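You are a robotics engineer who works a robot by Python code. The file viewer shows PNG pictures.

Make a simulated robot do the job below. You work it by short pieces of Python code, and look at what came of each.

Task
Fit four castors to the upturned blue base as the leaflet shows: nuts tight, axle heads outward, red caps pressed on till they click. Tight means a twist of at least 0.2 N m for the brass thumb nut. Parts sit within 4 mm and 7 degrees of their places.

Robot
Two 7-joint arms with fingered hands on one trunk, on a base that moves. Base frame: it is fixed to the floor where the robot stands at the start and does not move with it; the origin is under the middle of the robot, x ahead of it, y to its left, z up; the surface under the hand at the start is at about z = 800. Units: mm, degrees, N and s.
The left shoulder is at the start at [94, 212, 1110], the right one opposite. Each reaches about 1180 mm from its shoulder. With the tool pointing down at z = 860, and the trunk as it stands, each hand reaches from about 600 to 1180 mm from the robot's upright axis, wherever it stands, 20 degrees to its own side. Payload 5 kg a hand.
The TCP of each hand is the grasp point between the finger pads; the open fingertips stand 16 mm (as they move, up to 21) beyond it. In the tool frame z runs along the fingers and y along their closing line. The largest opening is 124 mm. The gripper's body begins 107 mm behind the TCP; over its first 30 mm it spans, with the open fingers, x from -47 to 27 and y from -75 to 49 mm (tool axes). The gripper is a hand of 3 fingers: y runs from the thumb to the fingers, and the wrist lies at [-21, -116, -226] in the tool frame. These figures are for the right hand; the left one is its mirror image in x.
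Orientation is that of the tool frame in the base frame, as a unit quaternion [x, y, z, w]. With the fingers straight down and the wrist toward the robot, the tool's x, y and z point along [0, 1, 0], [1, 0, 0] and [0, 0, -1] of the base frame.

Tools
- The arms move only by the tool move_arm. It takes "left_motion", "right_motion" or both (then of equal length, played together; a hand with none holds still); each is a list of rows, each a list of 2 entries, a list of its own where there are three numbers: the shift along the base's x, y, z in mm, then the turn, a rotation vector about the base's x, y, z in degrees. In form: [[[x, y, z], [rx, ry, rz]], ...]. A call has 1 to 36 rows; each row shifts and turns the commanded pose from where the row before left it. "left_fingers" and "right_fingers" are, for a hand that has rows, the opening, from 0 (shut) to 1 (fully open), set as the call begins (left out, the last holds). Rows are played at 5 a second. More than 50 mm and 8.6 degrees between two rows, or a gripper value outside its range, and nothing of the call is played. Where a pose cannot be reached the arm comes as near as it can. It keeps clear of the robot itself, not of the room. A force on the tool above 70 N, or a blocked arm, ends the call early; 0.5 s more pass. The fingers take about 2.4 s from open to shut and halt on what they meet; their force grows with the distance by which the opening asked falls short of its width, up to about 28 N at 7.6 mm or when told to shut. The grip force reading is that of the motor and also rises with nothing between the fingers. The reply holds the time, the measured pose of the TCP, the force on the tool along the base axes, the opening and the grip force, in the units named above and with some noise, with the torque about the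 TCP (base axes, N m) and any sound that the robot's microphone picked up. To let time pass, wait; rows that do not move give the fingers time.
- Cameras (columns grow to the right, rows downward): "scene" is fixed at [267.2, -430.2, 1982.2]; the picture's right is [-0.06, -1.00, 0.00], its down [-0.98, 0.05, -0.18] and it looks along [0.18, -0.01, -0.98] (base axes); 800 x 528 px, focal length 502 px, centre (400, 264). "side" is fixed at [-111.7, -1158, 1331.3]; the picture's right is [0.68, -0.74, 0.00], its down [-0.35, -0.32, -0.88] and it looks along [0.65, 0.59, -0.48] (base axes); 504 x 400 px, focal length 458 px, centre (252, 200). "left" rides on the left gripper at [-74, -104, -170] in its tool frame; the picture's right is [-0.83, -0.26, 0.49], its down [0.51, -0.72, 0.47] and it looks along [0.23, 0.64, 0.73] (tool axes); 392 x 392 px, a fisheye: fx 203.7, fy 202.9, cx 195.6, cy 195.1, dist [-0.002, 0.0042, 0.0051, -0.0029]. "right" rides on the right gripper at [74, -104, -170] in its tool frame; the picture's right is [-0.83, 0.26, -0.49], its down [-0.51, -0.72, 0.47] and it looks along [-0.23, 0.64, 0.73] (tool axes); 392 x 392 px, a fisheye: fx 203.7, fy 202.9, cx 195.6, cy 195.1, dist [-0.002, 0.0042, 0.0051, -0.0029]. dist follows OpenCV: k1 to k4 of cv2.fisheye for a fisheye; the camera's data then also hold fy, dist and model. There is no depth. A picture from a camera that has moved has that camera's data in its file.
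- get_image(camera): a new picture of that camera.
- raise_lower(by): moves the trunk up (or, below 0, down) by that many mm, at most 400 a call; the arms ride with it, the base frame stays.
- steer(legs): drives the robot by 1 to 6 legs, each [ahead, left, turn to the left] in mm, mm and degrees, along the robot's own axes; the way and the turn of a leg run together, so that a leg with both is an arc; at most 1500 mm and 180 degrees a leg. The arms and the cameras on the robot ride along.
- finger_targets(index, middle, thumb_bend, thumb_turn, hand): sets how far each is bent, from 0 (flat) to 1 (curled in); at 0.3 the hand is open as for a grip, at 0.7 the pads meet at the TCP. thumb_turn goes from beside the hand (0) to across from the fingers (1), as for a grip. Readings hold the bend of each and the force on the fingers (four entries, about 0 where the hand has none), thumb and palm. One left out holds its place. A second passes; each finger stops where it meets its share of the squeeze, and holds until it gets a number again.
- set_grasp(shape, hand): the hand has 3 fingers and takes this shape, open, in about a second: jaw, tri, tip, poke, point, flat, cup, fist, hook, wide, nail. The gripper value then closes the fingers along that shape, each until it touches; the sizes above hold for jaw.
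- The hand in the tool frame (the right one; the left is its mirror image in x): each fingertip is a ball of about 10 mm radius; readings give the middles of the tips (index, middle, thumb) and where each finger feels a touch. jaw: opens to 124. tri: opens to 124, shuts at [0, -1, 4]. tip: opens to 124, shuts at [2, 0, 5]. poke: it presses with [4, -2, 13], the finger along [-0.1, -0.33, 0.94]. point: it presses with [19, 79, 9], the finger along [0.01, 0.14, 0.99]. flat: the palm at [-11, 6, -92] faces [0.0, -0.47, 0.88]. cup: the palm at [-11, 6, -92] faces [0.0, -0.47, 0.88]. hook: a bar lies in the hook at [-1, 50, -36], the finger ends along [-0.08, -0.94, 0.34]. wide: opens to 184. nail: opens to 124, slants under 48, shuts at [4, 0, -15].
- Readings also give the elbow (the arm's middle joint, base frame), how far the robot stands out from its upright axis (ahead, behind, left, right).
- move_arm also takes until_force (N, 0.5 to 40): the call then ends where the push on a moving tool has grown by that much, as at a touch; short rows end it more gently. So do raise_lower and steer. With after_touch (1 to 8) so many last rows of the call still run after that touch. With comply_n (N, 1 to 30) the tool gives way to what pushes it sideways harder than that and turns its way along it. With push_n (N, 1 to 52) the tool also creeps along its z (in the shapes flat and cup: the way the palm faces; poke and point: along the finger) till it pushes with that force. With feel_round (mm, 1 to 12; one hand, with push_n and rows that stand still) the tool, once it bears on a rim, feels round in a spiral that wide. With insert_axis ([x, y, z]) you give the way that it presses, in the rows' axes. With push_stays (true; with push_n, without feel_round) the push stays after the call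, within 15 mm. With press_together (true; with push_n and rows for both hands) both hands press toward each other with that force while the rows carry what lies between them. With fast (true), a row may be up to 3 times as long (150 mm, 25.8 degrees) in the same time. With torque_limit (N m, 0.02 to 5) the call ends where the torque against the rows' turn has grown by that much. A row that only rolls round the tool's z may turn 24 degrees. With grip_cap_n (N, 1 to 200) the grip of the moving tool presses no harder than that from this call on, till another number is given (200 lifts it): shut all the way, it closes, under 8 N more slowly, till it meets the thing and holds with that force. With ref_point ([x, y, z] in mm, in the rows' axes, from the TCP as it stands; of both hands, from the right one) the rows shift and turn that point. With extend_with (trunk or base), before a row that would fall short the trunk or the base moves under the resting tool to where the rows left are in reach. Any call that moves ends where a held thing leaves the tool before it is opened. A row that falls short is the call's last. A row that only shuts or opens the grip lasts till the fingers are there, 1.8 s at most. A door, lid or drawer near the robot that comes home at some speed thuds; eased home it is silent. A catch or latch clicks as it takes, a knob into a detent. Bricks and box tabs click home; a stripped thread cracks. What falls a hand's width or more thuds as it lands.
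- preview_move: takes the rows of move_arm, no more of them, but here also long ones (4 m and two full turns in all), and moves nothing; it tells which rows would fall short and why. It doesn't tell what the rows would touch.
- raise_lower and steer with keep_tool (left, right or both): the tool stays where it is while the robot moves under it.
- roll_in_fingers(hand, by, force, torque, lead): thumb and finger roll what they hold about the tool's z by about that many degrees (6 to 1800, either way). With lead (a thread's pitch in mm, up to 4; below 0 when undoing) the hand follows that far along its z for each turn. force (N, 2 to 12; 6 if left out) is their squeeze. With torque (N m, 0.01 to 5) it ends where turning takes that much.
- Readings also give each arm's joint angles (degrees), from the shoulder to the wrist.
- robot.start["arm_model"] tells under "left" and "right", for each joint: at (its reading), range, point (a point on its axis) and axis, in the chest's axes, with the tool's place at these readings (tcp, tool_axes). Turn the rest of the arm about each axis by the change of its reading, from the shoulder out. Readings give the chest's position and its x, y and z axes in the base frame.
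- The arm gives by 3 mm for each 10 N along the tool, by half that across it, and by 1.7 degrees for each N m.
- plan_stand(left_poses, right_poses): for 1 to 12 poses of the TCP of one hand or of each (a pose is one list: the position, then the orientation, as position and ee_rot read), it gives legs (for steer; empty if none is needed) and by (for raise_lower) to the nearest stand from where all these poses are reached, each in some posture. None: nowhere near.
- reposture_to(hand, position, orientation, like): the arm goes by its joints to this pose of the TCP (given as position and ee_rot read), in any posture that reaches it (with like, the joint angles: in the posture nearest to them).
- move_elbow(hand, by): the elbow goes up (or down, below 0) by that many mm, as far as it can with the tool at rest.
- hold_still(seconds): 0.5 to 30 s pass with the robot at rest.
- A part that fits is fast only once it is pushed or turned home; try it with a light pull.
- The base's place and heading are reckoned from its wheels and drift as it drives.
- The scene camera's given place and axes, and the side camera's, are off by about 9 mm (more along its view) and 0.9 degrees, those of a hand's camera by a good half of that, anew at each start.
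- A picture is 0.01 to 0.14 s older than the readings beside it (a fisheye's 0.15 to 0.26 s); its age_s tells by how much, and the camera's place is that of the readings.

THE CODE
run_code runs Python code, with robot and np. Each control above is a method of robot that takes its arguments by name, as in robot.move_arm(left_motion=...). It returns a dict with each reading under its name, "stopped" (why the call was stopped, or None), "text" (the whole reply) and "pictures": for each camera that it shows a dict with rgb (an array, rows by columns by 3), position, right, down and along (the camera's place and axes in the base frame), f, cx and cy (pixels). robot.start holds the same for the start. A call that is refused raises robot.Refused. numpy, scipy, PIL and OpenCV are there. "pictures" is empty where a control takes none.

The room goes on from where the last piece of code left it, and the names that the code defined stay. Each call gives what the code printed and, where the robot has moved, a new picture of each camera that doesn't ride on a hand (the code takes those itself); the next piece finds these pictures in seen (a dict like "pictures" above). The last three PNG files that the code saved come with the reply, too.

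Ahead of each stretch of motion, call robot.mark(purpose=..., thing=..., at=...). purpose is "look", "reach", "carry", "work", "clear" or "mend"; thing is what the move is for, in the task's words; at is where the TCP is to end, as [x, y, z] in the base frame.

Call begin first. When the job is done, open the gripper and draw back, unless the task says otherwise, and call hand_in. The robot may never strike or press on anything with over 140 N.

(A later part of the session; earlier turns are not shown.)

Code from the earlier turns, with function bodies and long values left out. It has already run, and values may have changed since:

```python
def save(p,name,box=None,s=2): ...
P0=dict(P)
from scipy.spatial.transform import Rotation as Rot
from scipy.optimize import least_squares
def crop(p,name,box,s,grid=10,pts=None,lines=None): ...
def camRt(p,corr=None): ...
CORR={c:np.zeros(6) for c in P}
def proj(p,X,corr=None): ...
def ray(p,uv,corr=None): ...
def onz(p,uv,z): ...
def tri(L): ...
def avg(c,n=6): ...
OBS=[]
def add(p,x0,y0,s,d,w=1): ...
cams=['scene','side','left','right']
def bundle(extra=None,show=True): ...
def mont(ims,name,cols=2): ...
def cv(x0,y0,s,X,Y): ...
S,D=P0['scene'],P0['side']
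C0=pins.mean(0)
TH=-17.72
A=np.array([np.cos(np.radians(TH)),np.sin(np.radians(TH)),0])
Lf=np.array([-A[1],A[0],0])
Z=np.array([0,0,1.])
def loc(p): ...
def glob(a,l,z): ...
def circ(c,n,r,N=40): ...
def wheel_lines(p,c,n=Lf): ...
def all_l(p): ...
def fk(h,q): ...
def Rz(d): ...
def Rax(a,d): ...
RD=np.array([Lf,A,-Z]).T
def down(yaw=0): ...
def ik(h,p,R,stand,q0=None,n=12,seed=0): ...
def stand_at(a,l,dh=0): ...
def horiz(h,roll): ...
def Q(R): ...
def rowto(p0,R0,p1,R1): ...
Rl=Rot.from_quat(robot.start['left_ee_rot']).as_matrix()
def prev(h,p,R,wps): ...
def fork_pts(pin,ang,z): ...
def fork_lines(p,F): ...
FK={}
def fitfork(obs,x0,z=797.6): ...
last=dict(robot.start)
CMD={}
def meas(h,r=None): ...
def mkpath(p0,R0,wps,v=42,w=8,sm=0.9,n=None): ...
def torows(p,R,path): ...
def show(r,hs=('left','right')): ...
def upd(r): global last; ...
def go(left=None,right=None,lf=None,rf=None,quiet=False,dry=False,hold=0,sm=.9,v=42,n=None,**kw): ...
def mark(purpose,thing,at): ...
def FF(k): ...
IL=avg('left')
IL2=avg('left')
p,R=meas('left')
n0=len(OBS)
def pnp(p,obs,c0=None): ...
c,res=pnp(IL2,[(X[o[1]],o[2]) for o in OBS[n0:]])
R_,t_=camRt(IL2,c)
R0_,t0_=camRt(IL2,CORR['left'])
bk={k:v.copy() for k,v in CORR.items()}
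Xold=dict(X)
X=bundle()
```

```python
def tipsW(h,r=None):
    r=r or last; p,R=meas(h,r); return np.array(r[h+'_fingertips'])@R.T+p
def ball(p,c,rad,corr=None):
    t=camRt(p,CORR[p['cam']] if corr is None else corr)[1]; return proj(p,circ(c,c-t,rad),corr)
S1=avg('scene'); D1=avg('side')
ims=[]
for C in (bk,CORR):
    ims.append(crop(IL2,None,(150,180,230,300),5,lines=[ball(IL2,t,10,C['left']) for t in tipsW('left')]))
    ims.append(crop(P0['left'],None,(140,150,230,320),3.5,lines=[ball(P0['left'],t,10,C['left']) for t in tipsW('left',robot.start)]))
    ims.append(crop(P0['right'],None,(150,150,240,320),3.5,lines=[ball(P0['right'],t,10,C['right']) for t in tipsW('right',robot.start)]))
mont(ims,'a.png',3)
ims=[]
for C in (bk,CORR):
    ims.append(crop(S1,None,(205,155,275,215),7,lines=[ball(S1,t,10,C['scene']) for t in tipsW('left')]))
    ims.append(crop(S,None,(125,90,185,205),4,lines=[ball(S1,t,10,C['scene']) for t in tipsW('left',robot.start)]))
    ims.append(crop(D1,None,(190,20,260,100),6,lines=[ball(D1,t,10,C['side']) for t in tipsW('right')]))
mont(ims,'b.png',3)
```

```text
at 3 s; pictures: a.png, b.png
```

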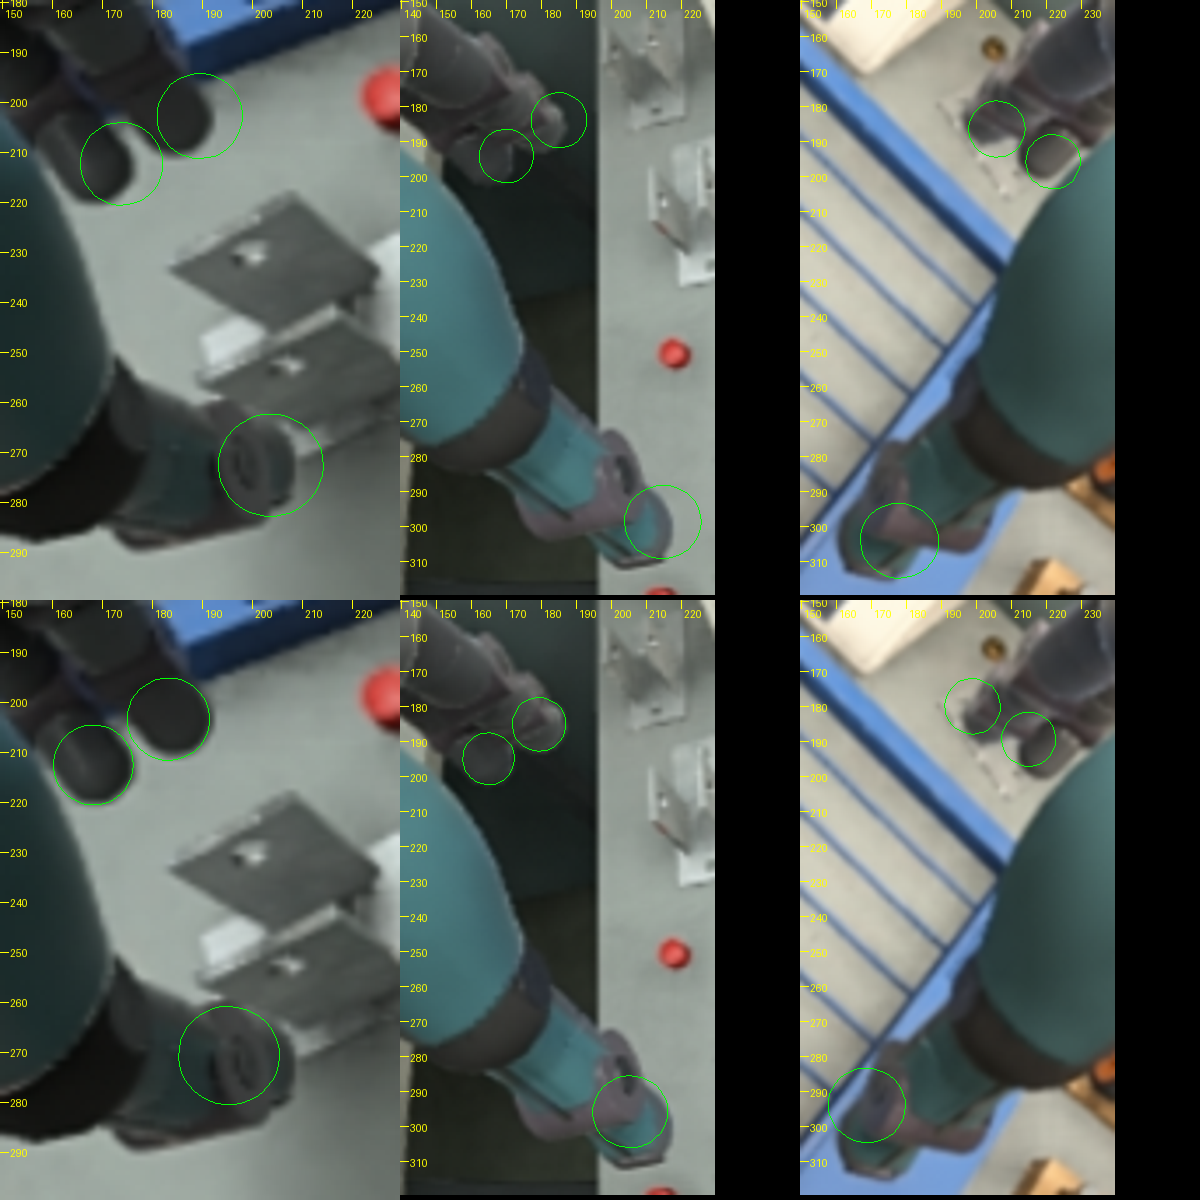

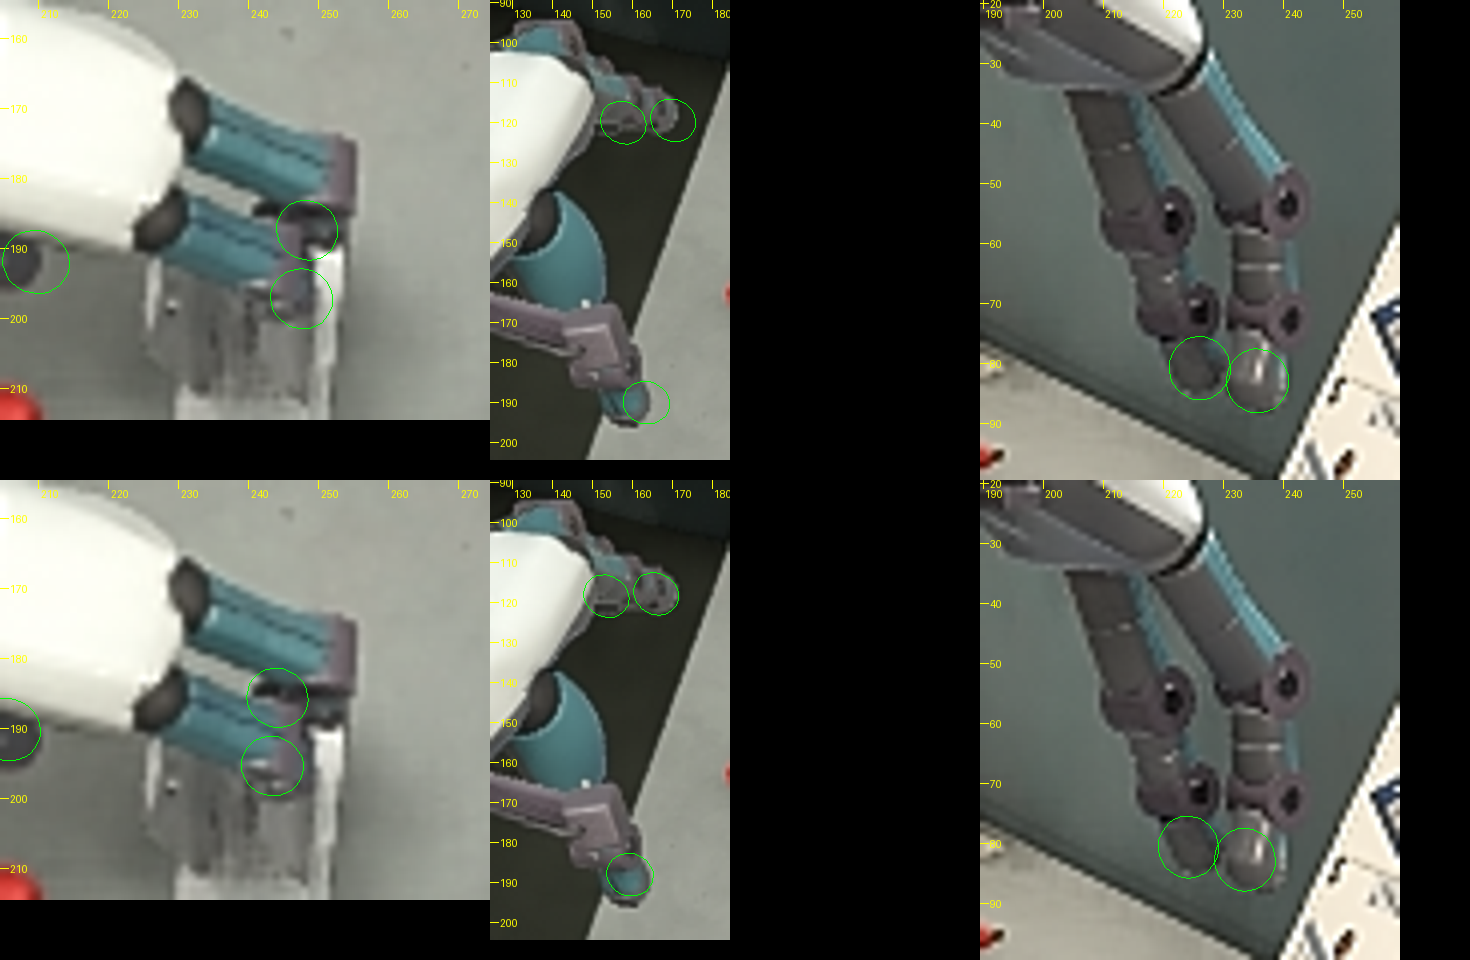

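```python
KN=[]  # (picture, world point, uv, sigma)
tl_=tipsW('left')
KN+=[(IL2,tl_[0],cv(170,120,7,104,586),.7),(IL2,tl_[1],cv(0,0,3,503,634),.7)]
t0_=tipsW('left',robot.start); KN+=[(S,t0_[0],np.array([165.7,117.3]),.8),(S,t0_[2],np.array([158.5,190]),1.0)]
tr_=tipsW('right',robot.start); KN+=[(P0['right'],tr_[0],np.array([203,183.5]),1.2),(P0['right'],tr_[1],np.array([220,194]),1.2),(D1,tr_[0],np.array([225.5,81]),.8),(D1,tr_[1],np.array([235,82.5]),.8)]
from scipy.sparse import lil_matrix
GROUPS=[['pinFL','pinNL','pinFR','pinNR'],['ax1','ax2','ax3','ax4'],['nutL','nutF','nutR','nutN'],['studFL','studNL','studFR','studNR'],['bFL','bNL','bFR','bNR'],['capA','capB','capC','capD'],['f3s','f3a','f3b','f3c','f3d','f2p','f2s','f2a','f2b','f2c','f1p','f4s','f4a','f4b','f4c']]
def bundle(show=True,sp=.6,sr=.12):
    names=sorted({o[1] for o in OBS}); names=[n for n in names if sum(o[1]==n for o in OBS)>1]
    X0=np.array([tri([(o[0],o[2]) for o in OBS if o[1]==n]) for n in names]); ix={n:i for i,n in enumerate(names)}
    pics=[]
    for o in OBS:
        if not any(o[0] is q for q in pics): pics.append(o[0])
    hp=[q for q in pics if q['cam'] in('left','right')]
    per=[(q,np.array([ix[o[1]] for o in OBS if o[0] is q and o[1] in ix]),np.array([o[2] for o in OBS if o[0] is q and o[1] in ix]),np.array([o[3] for o in OBS if o[0] is q and o[1] in ix])) for q in pics]
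    nh=len(hp); o1=24+6*nh
    def f(x):
        C={c:x[6*i:6*i+6] for i,c in enumerate(cams)}; Xa=x[o1:].reshape(-1,3); E={id(q):x[24+6*i:30+6*i] for i,q in enumerate(hp)}
        r=[((proj(q,Xa[i],C[q['cam']]+E.get(id(q),0))-uv)/0.35*w[:,None]).ravel() for q,i,uv,w in per]
        for c in cams: r.append(C[c]/(np.array([8,8,12,.8,.8,.8])*(1 if c in('scene','side') else .6)))
        for e in E.values(): r.append(e/np.array([sp]*3+[sr]*3))
        for q,w,uv,s in KN: r.append((proj(q,w,C[q['cam']])-uv)/s)
        for grp in GROUPS:
            z=np.array([Xa[ix[n]][2] for n in grp if n in ix]); r.append((z-z.mean())/0.5)
        return np.concatenate(r)
    s=least_squares(f,np.r_[np.concatenate([CORR[c] for c in cams]),np.zeros(6*nh),X0.ravel()],loss='soft_l1')
    for i,c in enumerate(cams): CORR[c]=s.x[6*i:6*i+6]
    for i,q in enumerate(hp): q['E']=s.x[24+6*i:30+6*i]
    Xn=dict(zip(names,s.x[o1:].reshape(-1,3)))
    if show:
        print(CORR); print([(q['cam'],q['E']) for q in hp]); print('KN',[(q['cam'],(proj(q,w)-uv).round(1)) for q,w,uv,s_ in KN]); print('cost',s.cost,len(s.fun))
    return Xn
Xp=dict(X); X=bundle()
def setframe():
    global C0,TH,A,Lf,RD
    pins=np.array([X[k] for k in ['pinFL','pinNL','pinFR','pinNR']]); C0=pins.mean(0)
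    uu=(X['pinFR']+X['pinNR']-X['pinFL']-X['pinNL']); vv=X['pinFL']+X['pinFR']-X['pinNL']-X['pinNR']
    TH=(np.degrees(np.arctan2(uu[1],uu[0]))+90)*.6+.4*np.degrees(np.arctan2(vv[1],vv[0]))
    A=np.array([np.cos(np.radians(TH)),np.sin(np.radians(TH)),0]); Lf=np.array([-A[1],A[0],0]); RD=np.array([Lf,A,-Z]).T
    print(C0,TH,np.linalg.norm(uu)/2,np.linalg.norm(vv)/2)
setframe()
for k in X: print(k,loc(X[k]),X[k]-Xp[k])
```

```text
{'scene': array([ 2.12,  1.56,  5.07, -0.72,  0.88, -0.46]), 'side': array([ 1.11, -0.14,  3.06,  0.35, -0.26,  0.28]), 'left': array([ 5.25,  1.12, -5.41, -0.09,  0.32, -0.25]), 'right': array([ 4.89,  2.39,  4.36, -0.64,  0.02, -0.1 ])}
[('left', array([ 0.34,  0.07,  1.24, -0.02,  0.1 ,  0.06])), ('right', array([ 0.14,  0.15,  0.01, -0.05,  0.02, -0.  ])), ('left', array([-0.23, -0.18, -1.92,  0.03, -0.06, -0.07]))]
KN [('left', array([-1. , -0.5])), ('left', array([0.9, 1.2])), ('scene', array([0. , 0.1])), ('scene', array([ 0.5, -1.4])), ('right', array([0.2, 0.1])), ('right', array([-0.7, -0.9])), ('side', array([-0.1, -0.3])), ('side', array([0.1, 0.3]))]
cost 46.20275116078881 356
[ 562.93 -472.47  832.16] -17.6966866301613 432.1739045227827 315.13644269233754
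ax1 [ -35.45 -346.73  856.83] [4.17 9.28 1.69]
ax2 [ -35.45 -396.93  856.96] [4.46 9.84 1.7 ]
ax3 [ -35.47 -447.03  856.75] [ 4.74 10.4   1.7 ]
ax4 [ -35.52 -497.39  856.94] [ 5.03 10.97  1.71]
bFL [190.7  270.69 821.65] [-2.54  3.37  2.21]
bFR [ 190.1  -270.13  821.81] [0.85 9.72 2.2 ]
bNL [-189.58  269.64  821.42] [2.42 1.43 2.31]
bNR [-189.86 -271.18  821.69] [5.47 7.59 2.22]
capA [  8.11 539.76 804.6 ] [-1.43 -0.8   2.2 ]
capB [-101.36  458.99  804.65] [ 0.38 -0.4   2.24]
capC [-158.42  554.25  804.69] [ 0.51 -1.79  2.23]
capD [-84.21 310.55 804.83] [0.96 1.43 2.29]
f1p [215.21 544.87 801.  ] [-4.38  0.16  2.23]
f2a [ 58.26 534.68 800.48] [-2.02 -0.49  2.22]
f2b [ 57.34 483.14 800.65] [-1.74  0.14  2.23]
f2c [175.47 482.84 800.75] [-3.29  0.94  2.23]
f2p [ 69.44 509.21 800.73] [-2.07 -0.14  2.23]
f2s [159.88 508.35 801.03] [-3.23  0.5   2.23]
f3a [-132.5   395.41  800.65] [1.09 0.18 2.3 ]
f3b [-121.25  344.84  800.68] [1.23 0.87 2.31]
f3c [ -6.43 369.84 800.63] [-0.33  1.18  2.26]
f3d [-18.38 420.49 800.67] [-0.44  0.47  2.26]
f3s [-111.07  373.62  800.75] [0.94 0.56 2.3 ]
f4a [267.95  -9.57 800.57] [-1.62  7.16  2.26]
f4b [ 241.26 -123.42  800.64] [-0.59  8.37  2.27]
f4c [ 290.45 -134.21  800.61] [-1.15  8.77  2.26]
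f4s [ 270.09 -112.41  800.91] [-1.05  8.39  2.27]
leafL [223.67 475.74 801.3 ] [-3.89  1.2   2.08]
leafR [224.87  52.67 802.07] [-1.46  6.21  2.32]
nutF [375.49  -8.91 811.56] [-3.08  7.8   2.25]
nutL [131.73 349.48 811.61] [-2.17  2.08  2.26]
nutN [-172.81 -389.54  811.46] [5.97 8.99 2.29]
nutR [ 247.84 -178.88  811.72] [-0.34  9.05  2.23]
pinFL [157.82 216.36 832.04] [-1.7   3.89  2.02]
pinFR [ 157.32 -216.05  832.11] [1.03 8.93 2.  ]
pinNL [-157.53  215.81  832.31] [2.35 2.25 2.1 ]
pinNR [-157.6  -216.12  832.18] [4.84 7.19 2.04]
studFL [ 67.45 216.56 846.28] [-0.43  3.43  1.83]
studFR [  67.61 -215.65  846.09] [2.13 8.38 1.83]
studNL [-67.18 216.5  846.19] [1.29 2.74 1.86]
tabNL [-223.74  598.54  802.18] [ 1.68 -0.98 -0.83]
at 3 s; pictures: none, as the robot has not moved
```

```python
_proj=proj; _ray=ray
def fullcorr(p): return CORR[p['cam']]+p.get('E',0)
def proj(p,X,corr=None): return _proj(p,X,fullcorr(p) if corr is None else corr)
def ray(p,uv,corr=None): return _ray(p,uv,fullcorr(p) if corr is None else corr)
HS=90.
def fork_lines(p,F):
    L=[[F(-11,-26),F(106,-26),F(106,26),F(-11,26),F(-11,-26)]]
    for s in(-1,1):
        L.append([F(13,s*19.5,61.5),F(52.5,s*19.5,61.5),F(52.5,s*15.5,61.5),F(13,s*15.5,61.5),F(13,s*19.5,61.5),F(13,s*19.5,0),F(52.5,s*19.5,0),F(52.5,s*19.5,61.5)])
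        L.append(circ(F(32.7,s*19.5,50.5),F(0,1)-F(0,0),5.5))
    up=F(0,0,1)-F(0,0,0)
    L+=[circ(F(0,0),up,5),circ(F(HS,0),up,5)]
    out=[]
    for l in L:
        l=np.array(l); l=np.concatenate([np.linspace(l[i],l[i+1],6) for i in range(len(l)-1)]); out.append(proj(p,l))
    return out
mod={'f2':dict(f2p=(0,0),f2s=(90,0),f2a=(-11,26),f2b=(-11,-26),f2c=(106,-26)),'f3':dict(f3s=(90,0),f3a=(106,-26),f3b=(106,26),f3c=(-11,26),f3d=(-11,-26)),'f4':dict(f4s=(90,0),f4a=(-11,-26),f4b=(106,-26),f4c=(106,26))}
ZP=800.7
for k in mod:
    FK[k],e=fitfork([(o[0],mod[k][o[1]],o[2]) for o in OBS if o[1] in mod[k]],FK[k],ZP); print(k,FK[k],e)
def FF(k): return fork_pts(FK[k][:2],FK[k][2],ZP)
crop(IL2,'a.png',(170,190,290,290),9,lines=fork_lines(IL2,FF('f3')))
Rg=down(FK['f3'][2]-270); c=FF('f3')(32.7,0,0); g=c-3*Rg[:,0]+Z*41
print(loc(g),loc(CMD['left'][0]))
mark('reach','castor fork',g)
r=go(left=[(g+Z*35,Rg),(g,Rg)],v=20)
r=go(left=[(g,Rg)],lf=0.0,grip_cap_n=18)
IL=avg('left'); crop(IL,'b.png',(130,150,330,320),6,lines=fork_lines(IL,FF('f3')))
```

```text
f2 [783.57  -8.63  -0.2 ] 0.6493686794074733
f3 [660.18 -91.15 192.39] 0.5515724929056205
f4 [ 831.91 -585.21 -103.32] 0.729118038640479
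[-58.13 385.17 841.7 ] [-56.27 395.61 897.6 ]
t 4.7 stopped: None {"left joints allow a turn about the tool's z of": [160.0, -170.0]}
left loc [-58.51 383.63 841.3 ] err [-0.38 -1.54 -0.4 ] [-0.01 -0.11  0.03] F [0.42 0.97 0.6 ] M [-0.01  0.03  0.  ] w 63.2 gf 0.1
   q [99.6, 29.0, -64.2, 109.0, 86.5, -74.3, -23.0] elbow [-335.  824.  938.] tips [[-8.1, 42.2, 5.6], [14.8, 41.9, 5.5], [-0.1, -43.2, 3.7]] ff [0.0, 0.0, 0.1, 0.1, 0.1, 0.0] {}
t 6.6 stopped: None {"left joints allow a turn about the tool's z of": [160.0, -170.0]}
left loc [-58.26 383.5  841.3 ] err [-0.13 -1.67 -0.4 ] [-0.01 -0.11  0.03] F [0.23 0.28 0.1 ] M [-0.06 -0.01  0.  ] w 32.9 gf 18.1
   q [99.5, 29.0, -64.1, 109.0, 86.6, -74.2, -23.0] elbow [-335.  824.  938.] tips [[-8.3, 25.1, 4.8], [15.8, 25.0, 5.0], [0.3, -28.8, 3.1]] ff [10.5, 5.7, 0.1, 0.1, 15.9, 0.1] {'left_mean force': [0.07, -0.15, 0.11], 'left_touch': [[-9.8, 17.9, 5.7], [15.5, 17.8, 4.7], [-0.3, -20.4, 3.8]]}
at 7 s; pictures: scene, side, a.png, b.png
```

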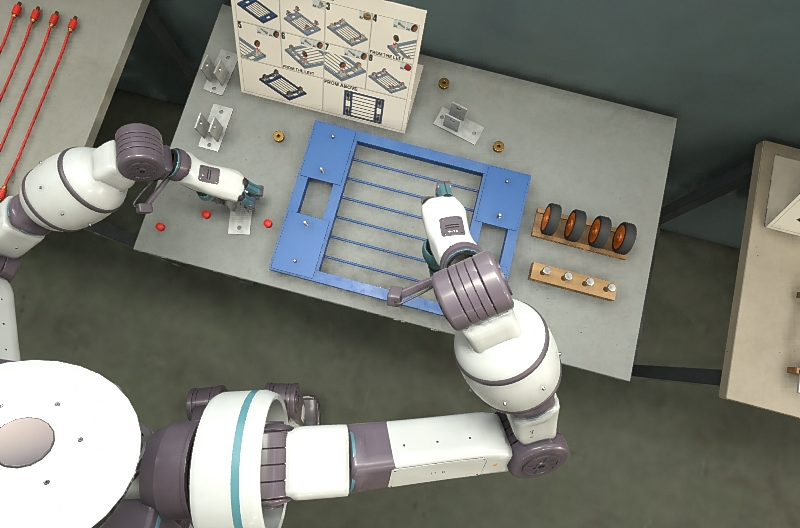

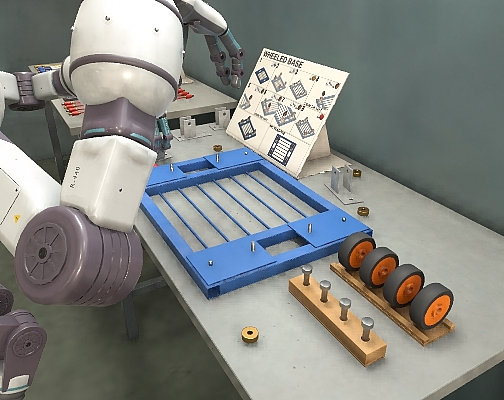

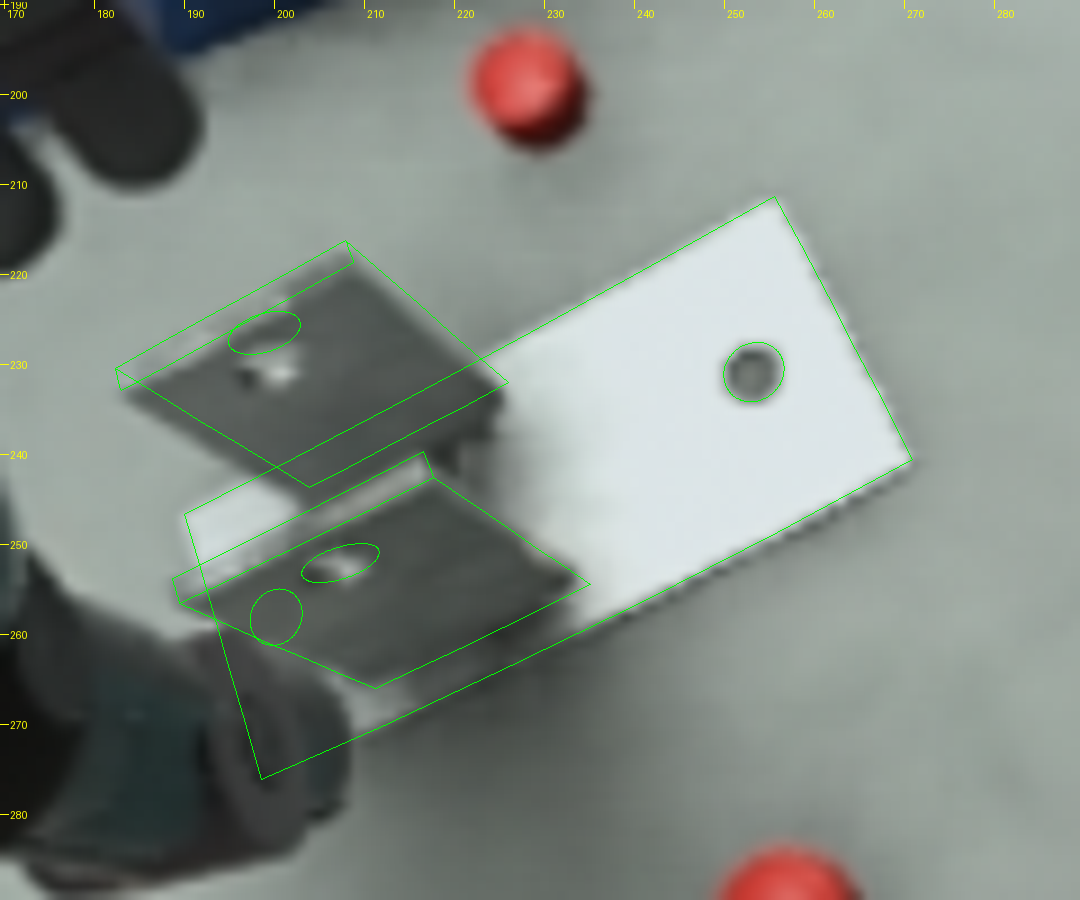

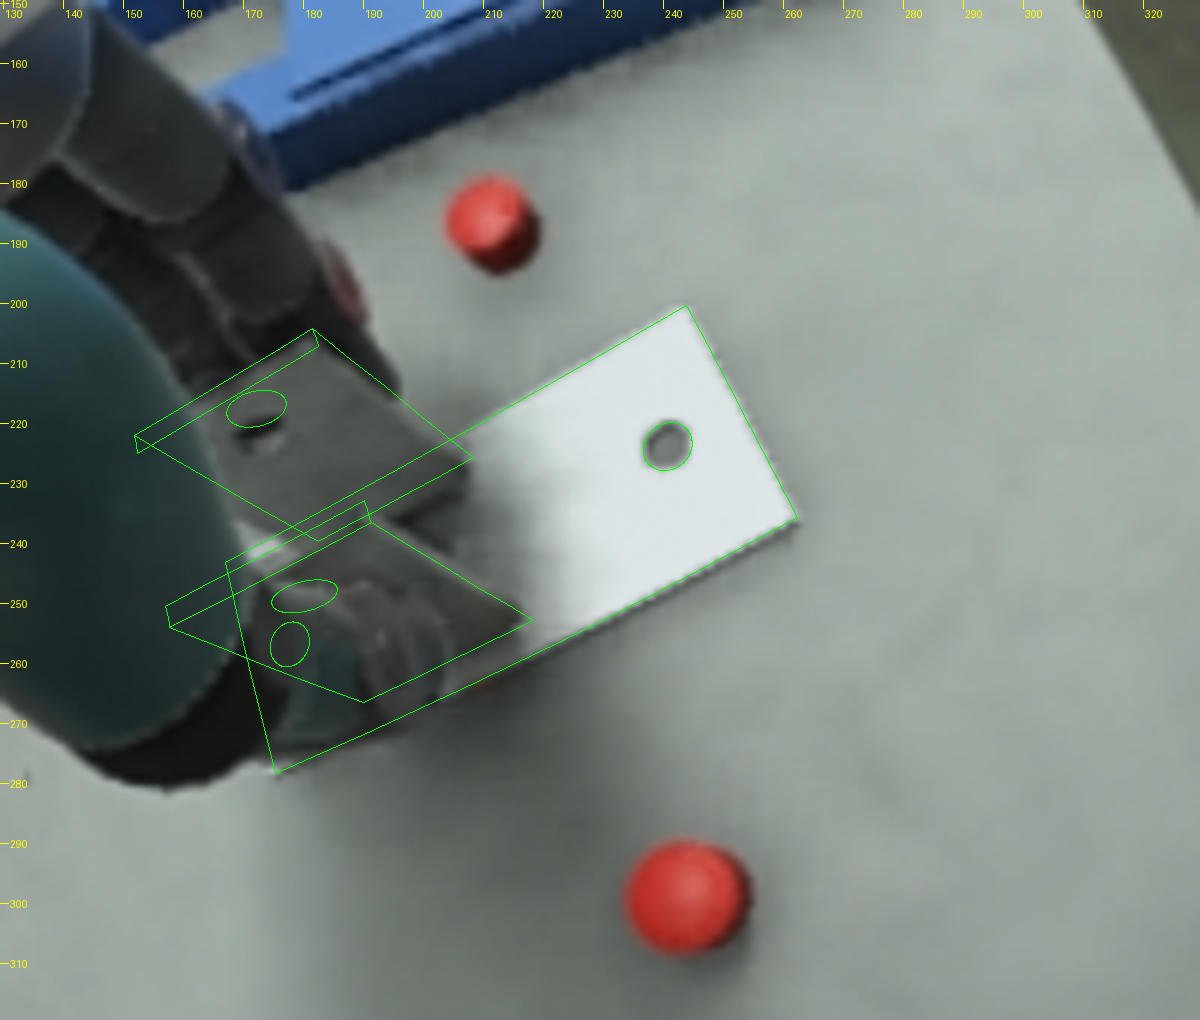

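```python
add(IL,130,150,6,dict(capD=(492,224),capB=(688,896),f3s=(667,446),f3b=(687,305),f3a=(799,519)))
def incam(p,F):
    R,t=camRt(p,fullcorr(p)); o=F(0,0,0); M=np.array([F(1,0,0)-o,F(0,1,0)-o,F(0,0,1)-o]).T
    return R.T@(o-t),R.T@M
def fromcam(p,H):
    R,t=camRt(p,fullcorr(p)); o=R@H[0]+t; M=R@H[1]; return lambda a,b,c=0: o+M@np.array([a,b,c])
H=incam(IL,FF('f3'))
def place_pose(h,F,pin,stud,z,cur=None):
    # tool pose which brings held fork F onto pin/stud with its plate top at z
    p,R=cur or meas(h); o=F(0,0,0); M=np.array([F(1,0,0)-o,F(0,1,0)-o,F(0,0,1)-o]).T
    e=(stud-pin)*[1,1,0]; e/=np.linalg.norm(e); Mt=np.array([e,np.cross(Z,e),Z]).T; dR=Mt@M.T
    st=np.array([stud[0],stud[1],z]); return st+dR@(p-F(HS,0,0)),dR@R
pT,RT=place_pose('left',FF('f3'),X['studFL']+90*A,X['studFL'],864)
print(loc(pT))
p0,R0=CMD['left']
mark('carry','castor fork',pT-Z*37)
r=go(left=[(p0+Z*66,R0,25),(pT+52*Lf,RT)],hold=2)
IL=avg('left'); crop(IL,'a.png',(110,60,340,320),5,lines=fork_lines(IL,fromcam(IL,H)),pts=[proj(IL,v) for v in X.values()])
```

```text
[121.27 214.96 904.6 ]
t 9.4 stopped: None {"left joints allow a turn about the tool's z of": [60.0, -210.0]}
left loc [121.56 266.01 904.3 ] err [ 0.3  -0.96 -0.3 ] [ 0.2  -0.26  0.06] F [-0.58 -0.5  -2.7 ] M [-0.01  0.01  0.  ] w 32.3 gf 18.5
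   q [111.4, 1.9, -64.1, 67.3, 93.7, -81.7, -46.9] elbow [-202.  635. 1013.] tips [[-8.3, 25.1, 4.8], [15.8, 25.0, 5.0], [0.3, -28.8, 3.1]] ff [10.1, 5.5, 0.0, 0.0, 15.7, 0.1] {'left_mean force': [0.69, -0.01, -3.03], 'left_touch': [[-9.4, 17.6, 5.7], [16.0, 18.2, 4.7], [-0.5, -19.4, 2.3]]}
at 9 s; pictures: scene, side, a.png
```

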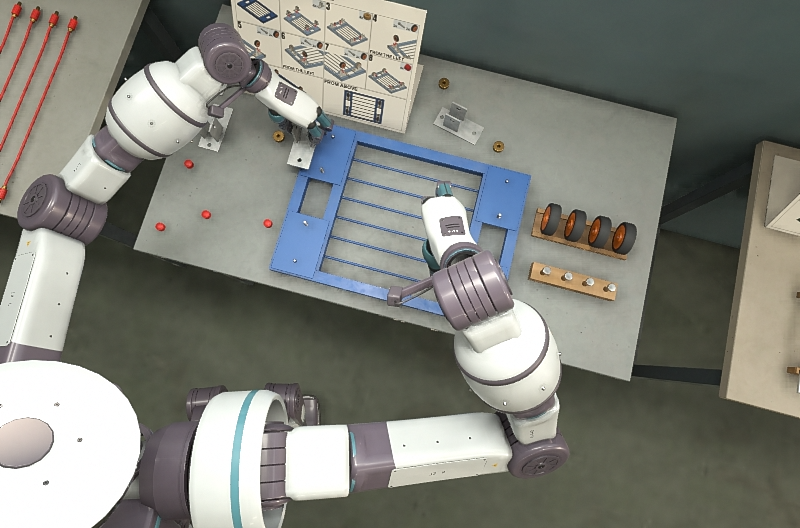

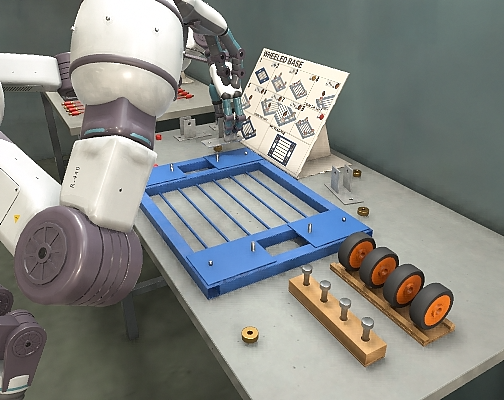

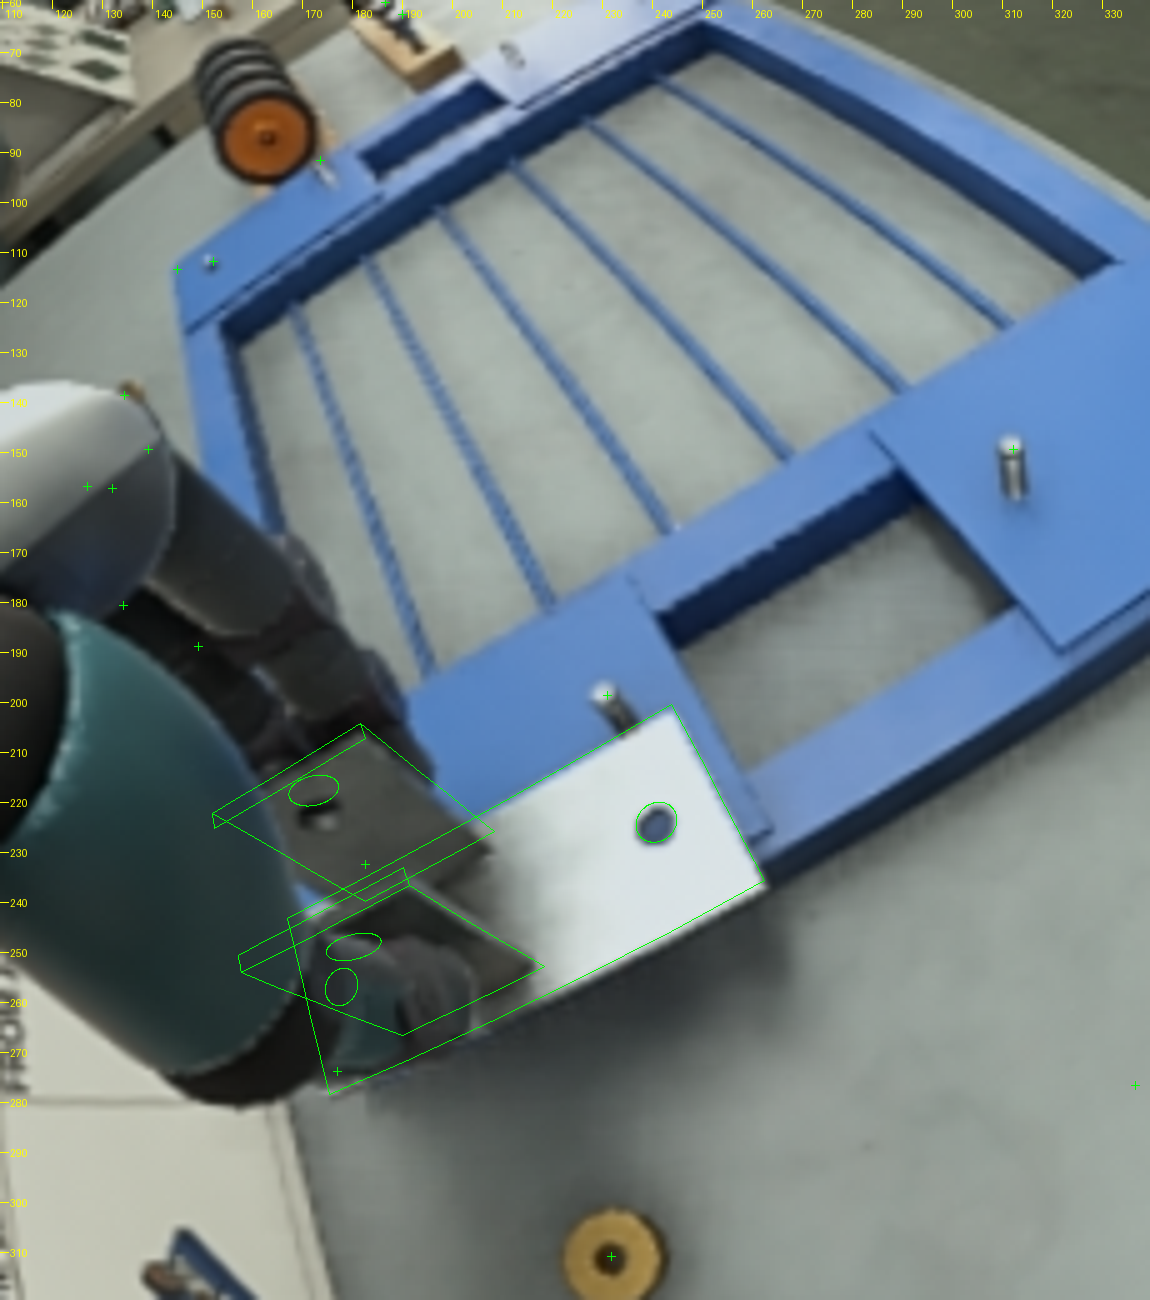

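```python
add(IL,110,60,5,dict(studFL=(604,693),studNL=(1010,446),nutL=(611,1258),pinFR=(209,261),studFR=(318,162)))
Xp=dict(X); X=bundle(); setframe()
for k in ['studFL','studNL','pinFL','pinNL','nutL','f3s']: print(k,loc(X[k]),X[k]-Xp[k])
uv=cv(110,60,5,656.5,823.5)
F=fromcam(IL,H); print('hole px',proj(IL,F(HS,0)),uv,'hole',loc(F(HS,0)),'pinhole',loc(F(0,0)))
stud=onz(IL,cv(110,60,5,604,693),X['studFL'][2]); print('stud',loc(stud))
```

```text
{'scene': array([ 1.84,  1.47,  4.66, -0.74,  0.9 , -0.45]), 'side': array([ 0.97, -0.19,  2.32,  0.34, -0.25,  0.29]), 'left': array([ 5.24,  1.25, -5.06, -0.06,  0.39, -0.21]), 'right': array([ 4.94,  2.4 ,  4.13, -0.66,  0.03, -0.1 ])}
[('left', array([ 0.28,  0.02,  0.84, -0.03,  0.07,  0.03])), ('right', array([ 0.17,  0.17,  0.01, -0.05,  0.02, -0.  ])), ('left', array([-0.28, -0.29, -2.25,  0.04, -0.11, -0.11])), ('left', array([-0.07,  0.  ,  0.01, -0.01, -0.01, -0.  ])), ('left', array([0.22, 0.14, 0.06, 0.02, 0.07, 0.06]))]
KN [('left', array([-0.6, -0.2])), ('left', array([1.5, 1.4])), ('scene', array([-0. ,  0.1])), ('scene', array([ 0.5, -1.4])), ('right', array([-0.1, -0.3])), ('right', array([-1. , -1.3])), ('side', array([-0.1, -0.3])), ('side', array([0. , 0.4]))]
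cost 49.090708305301 388
[ 562.7  -472.68  832.31] -17.712656345490593 432.30928558954645 315.2319447362073
studFL [ 67.41 216.4  846.53] [-0.26 -0.4   0.24]
studNL [-67.25 216.37 846.39] [-0.27 -0.32  0.2 ]
pinFL [157.79 216.39 832.18] [-0.2  -0.24  0.14]
pinNL [-157.58  215.92  832.43] [-0.16 -0.08  0.12]
nutL [131.77 349.89 811.53] [ 0.02  0.09 -0.08]
f3s [-111.07  373.7   800.72] [-0.09 -0.14 -0.03]
hole px [240.77 223.92] [240.8 224.2] hole [ 67.84 267.3  863.56] pinhole [157.84 267.37 863.81]
stud [ 67.43 216.17 846.53]
at 9 s; pictures: none, as the robot has not moved
```

```python
pm,Rm=meas('left'); p0,R0=CMD['left']
d=-0.4*A-51.3*Lf-10*Z
mark('carry','castor fork',p0+d-27*Z)
r=go(left=[(p0+d,R0)],v=25,hold=2)
IL=avg('left'); F=fromcam(IL,H); print('hole',loc(F(HS,0)),'pinhole',loc(F(0,0)))
crop(IL,'a.png',(200,120,340,260),8,lines=fork_lines(IL,F),pts=[proj(IL,v) for v in X.values()])
```

```text
t 10.6 stopped: None {"left joints allow a turn about the tool's z of": [50.0, -180.0]}
left loc [120.46 215.45 894.  ] err [-0.48 -0.53 -0.6 ] [ 0.2  -0.26  0.06] F [-1.2   0.46 -2.2 ] M [ 0.01 -0.01  0.  ] w 32.3 gf 17.9
   q [113.4, -1.6, -69.0, 65.0, 95.8, -77.4, -45.5] elbow [-195.  608. 1031.] tips [[-8.3, 25.1, 4.8], [15.8, 25.0, 5.0], [0.3, -28.8, 3.1]] ff [10.1, 5.5, 0.1, 0.0, 15.8, 0.0] {'left_mean force': [-0.05, -0.71, -3.29], 'left_touch': [[-9.4, 18.3, 5.3], [16.1, 17.7, 5.1], [0.3, -19.7, 3.0]]}
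hole [ 66.88 216.08 855.3 ] pinhole [156.88 216.29 855.58]
at 11 s; pictures: scene, side, a.png
```

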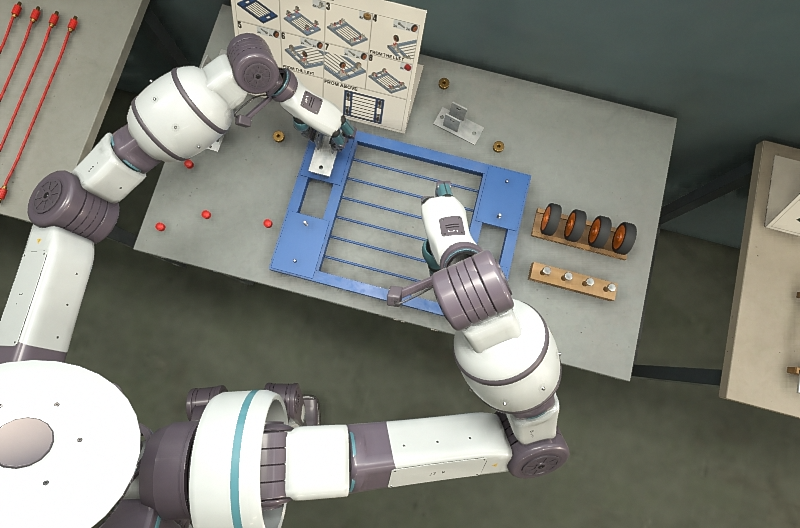

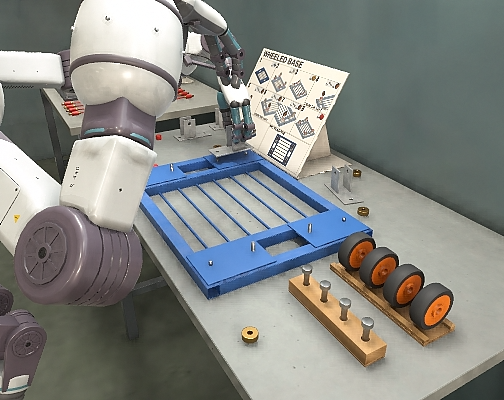

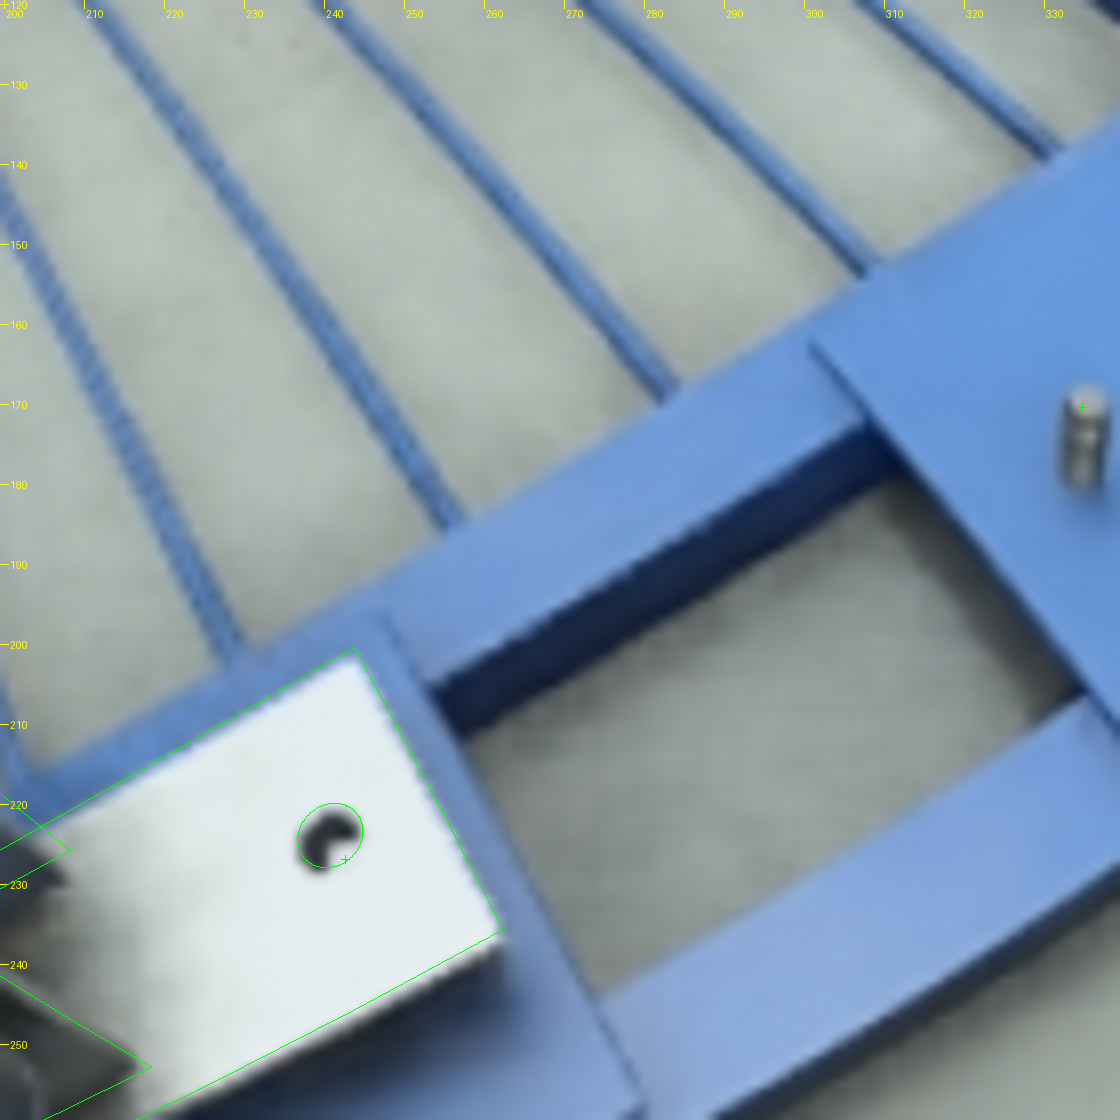

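```python
add(IL,200,120,8,dict(studNL=(1086,402)))
pics=[]
for o in OBS:
    if o[0]['cam']=='left' and not any(o[0] is q for q in pics): pics.append(o[0])
def oldglob(a,l,z):
    th=np.radians(-17.6966866); return np.array([562.93+a*np.cos(th)-l*np.sin(th),-472.47+a*np.sin(th)+l*np.cos(th),z])
ex=lambda v:Rot.from_rotvec(np.radians(v)).as_matrix()
tp=[meas('left',robot.start),(np.array([630.3,-79.3,897.7]),Rot.from_quat([0.999,-0.045,0.003,0.001]).as_matrix()),(oldglob(-58.26,383.5,841.3),ex([-.01,-.11,.03])@Rg),(oldglob(121.56,266.01,904.3),ex([.2,-.26,.06])@RT),meas('left')]
ms=[];Rs=[]
for q,(p,R) in zip(pics,tp):
    Rc,t=camRt(q); ms.append(R.T@(t-p)); Rs.append(R.T@Rc); q['tcp']=(p,R)
Rm_=Rot.from_matrix(Rs).mean().as_matrix()
for m,R in zip(ms,Rs): print(m,np.degrees(Rot.from_matrix(R@Rm_.T).as_rotvec()))
P0['right']['tcp']=meas('right',robot.start)
Rc,t=camRt(P0['right']); p,R=P0['right']['tcp']
MOUNT={'left':(np.array([-74.,-104,-170]),Rm_),'right':(np.array([74.,-104,-170]),R.T@Rc)}
print(Rm_,R.T@Rc)
def usetcp(q):
    p,R=q['tcp']; m,Rm=MOUNT[q['cam']]; q.setdefault('given',{k:q[k] for k in('position','right','down','along')})
    q['position']=p+R@m; q['right'],q['down'],q['along']=(R@Rm).T
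X1=bundle()
for q in pics+[P0['right']]: usetcp(q)
X2=bundle()
```

```text
[ -73.2  -104.62 -170.3 ] [ 0.13 -0.   -0.  ]
[ -75.25 -103.97 -169.34] [ 0.03 -0.02 -0.11]
[ -74.24 -104.9  -168.94] [-0.02  0.    0.12]
[ -74.2  -104.24 -169.5 ] [-0.08  0.01 -0.  ]
[ -74.32 -104.01 -171.29] [-0.06  0.01 -0.01]
[[-0.83  0.51  0.23]
 [-0.26 -0.72  0.64]
 [ 0.49  0.47  0.73]] [[-0.83 -0.51 -0.23]
 [ 0.26 -0.72  0.64]
 [-0.49  0.47  0.73]]
{'scene': array([ 1.56,  1.39,  4.66, -0.75,  0.91, -0.43]), 'side': array([ 0.59, -0.21,  2.32,  0.34, -0.24,  0.31]), 'left': array([ 5.2 ,  1.36, -4.95, -0.05,  0.39, -0.18]), 'right': array([ 4.84,  2.33,  4.  , -0.68,  0.03, -0.09])}
[('left', array([ 0.29,  0.  ,  0.75, -0.02,  0.08,  0.02])), ('right', array([ 0.15,  0.17,  0.01, -0.05,  0.02, -0.  ])), ('left', array([-0.26, -0.34, -2.37,  0.05, -0.11, -0.11])), ('left', array([-0.03, -0.03, -0.02, -0.  ,  0.  , -0.01])), ('left', array([ 0.25,  0.04, -0.  ,  0.03,  0.08,  0.04])), ('left', array([-0.09,  0.21,  0.11, -0.03, -0.03,  0.02]))]
KN [('left', array([-0.6, -0.1])), ('left', array([1.5, 1.4])), ('scene', array([-0. ,  0.1])), ('scene', array([ 0.6, -1.3])), ('right', array([-0. , -0.3])), ('right', array([-0.9, -1.3])), ('side', array([ 0. , -0.2])), ('side', array([0.1, 0.4]))]
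cost 49.417302353983544 396
{'scene': array([ 0.81,  1.28,  6.79, -0.71,  0.92, -0.44]), 'side': array([ 0.64, -0.58,  4.73,  0.35, -0.24,  0.29]), 'left': array([ 5.86,  1.39, -4.58, -0.12,  0.33, -0.15]), 'right': array([ 4.09,  0.46,  4.26, -0.65,  0.03, -0.08])}
[('left', array([ 0.19,  0.16,  0.53, -0.07,  0.08,  0.05])), ('right', array([ 0.09,  0.09,  0.01, -0.04,  0.01, -0.  ])), ('left', array([-0.11, -0.53, -1.89,  0.04, -0.08, -0.23])), ('left', array([-0.11,  0.29, -0.  , -0.05,  0.  ,  0.03])), ('left', array([0.16, 0.13, 0.01, 0.05, 0.03, 0.06])), ('left', array([-0.18, -0.14,  0.12,  0.02, -0.04, -0.02]))]
KN [('left', array([-0.1, -0.3])), ('left', array([1.9, 1.3])), ('scene', array([-0.2,  0.2])), ('scene', array([ 0.3, -1.1])), ('right', array([0.2, 0. ])), ('right', array([-0.7, -1. ])), ('side', array([-0.1, -0.3])), ('side', array([0.1, 0.3]))]
cost 49.17422202256103 396
at 11 s; pictures: none, as the robot has not moved
```

```python
X=X2; setframe()
_avg=avg
def avg(c,n=6):
    q=_avg(c,n)
    if c in MOUNT: q['tcp']=meas(c); q['tips']=tipsW(c); usetcp(q)
    return q
p0,R0=CMD['left']
r=go(left=[(p0+0.6*A-3*Z,R0,5),(p0+0.6*A-33*Z,R0,4)],sm=0,until_force=4)
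IL=avg('left'); F=fromcam(IL,H); print('hole',loc(F(HS,0)),'pinhole',loc(F(0,0)))
D1=avg('side')
mont([crop(IL,None,(170,170,290,290),6,lines=fork_lines(IL,F),pts=[proj(IL,v) for v in X.values()]),crop(D1,None,(195,115,275,185),9)],'a.png')
```

```text
[ 563.35 -472.18  832.38] -17.715770554388676 431.5551466978435 314.7022059252838
t 12.5 stopped: stopped in row 7 (left hand): the force on the tool changed by as much as was asked; the commanded pose now lies on the row's line, as far along as the tool got {"left joints allow a turn about the tool's z of": [50.0, -180.0], 'stopped in row 7 (left hand)': "the force on the tool changed by as much as was asked; the commanded pose now lies on the row's line, as far along as the tool got"}
left loc [121.5  214.95 875.5 ] err [0. 0. 0.] [0. 0. 0.] F [ 0.18 -0.89 -3.2 ] M [ 0.04  0.01 -0.02] w 31.9 gf 17.9
   q [111.9, -1.6, -69.2, 64.8, 94.8, -76.6, -46.2] elbow [-196.  608. 1016.] tips [[-8.6, 23.5, 5.1], [15.8, 25.0, 5.0], [0.3, -28.8, 3.1]] ff [10.5, 5.6, 0.1, 0.1, 16.4, 0.0] {'left_touch': [[-7.8, 17.5, 4.9], [15.8, 18.7, 4.9], [-0.3, -20.3, 3.0]]}
hole [ 68.13 215.69 834.73] pinhole [158.13 216.08 834.98]
at 13 s; pictures: scene, side, a.png
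```

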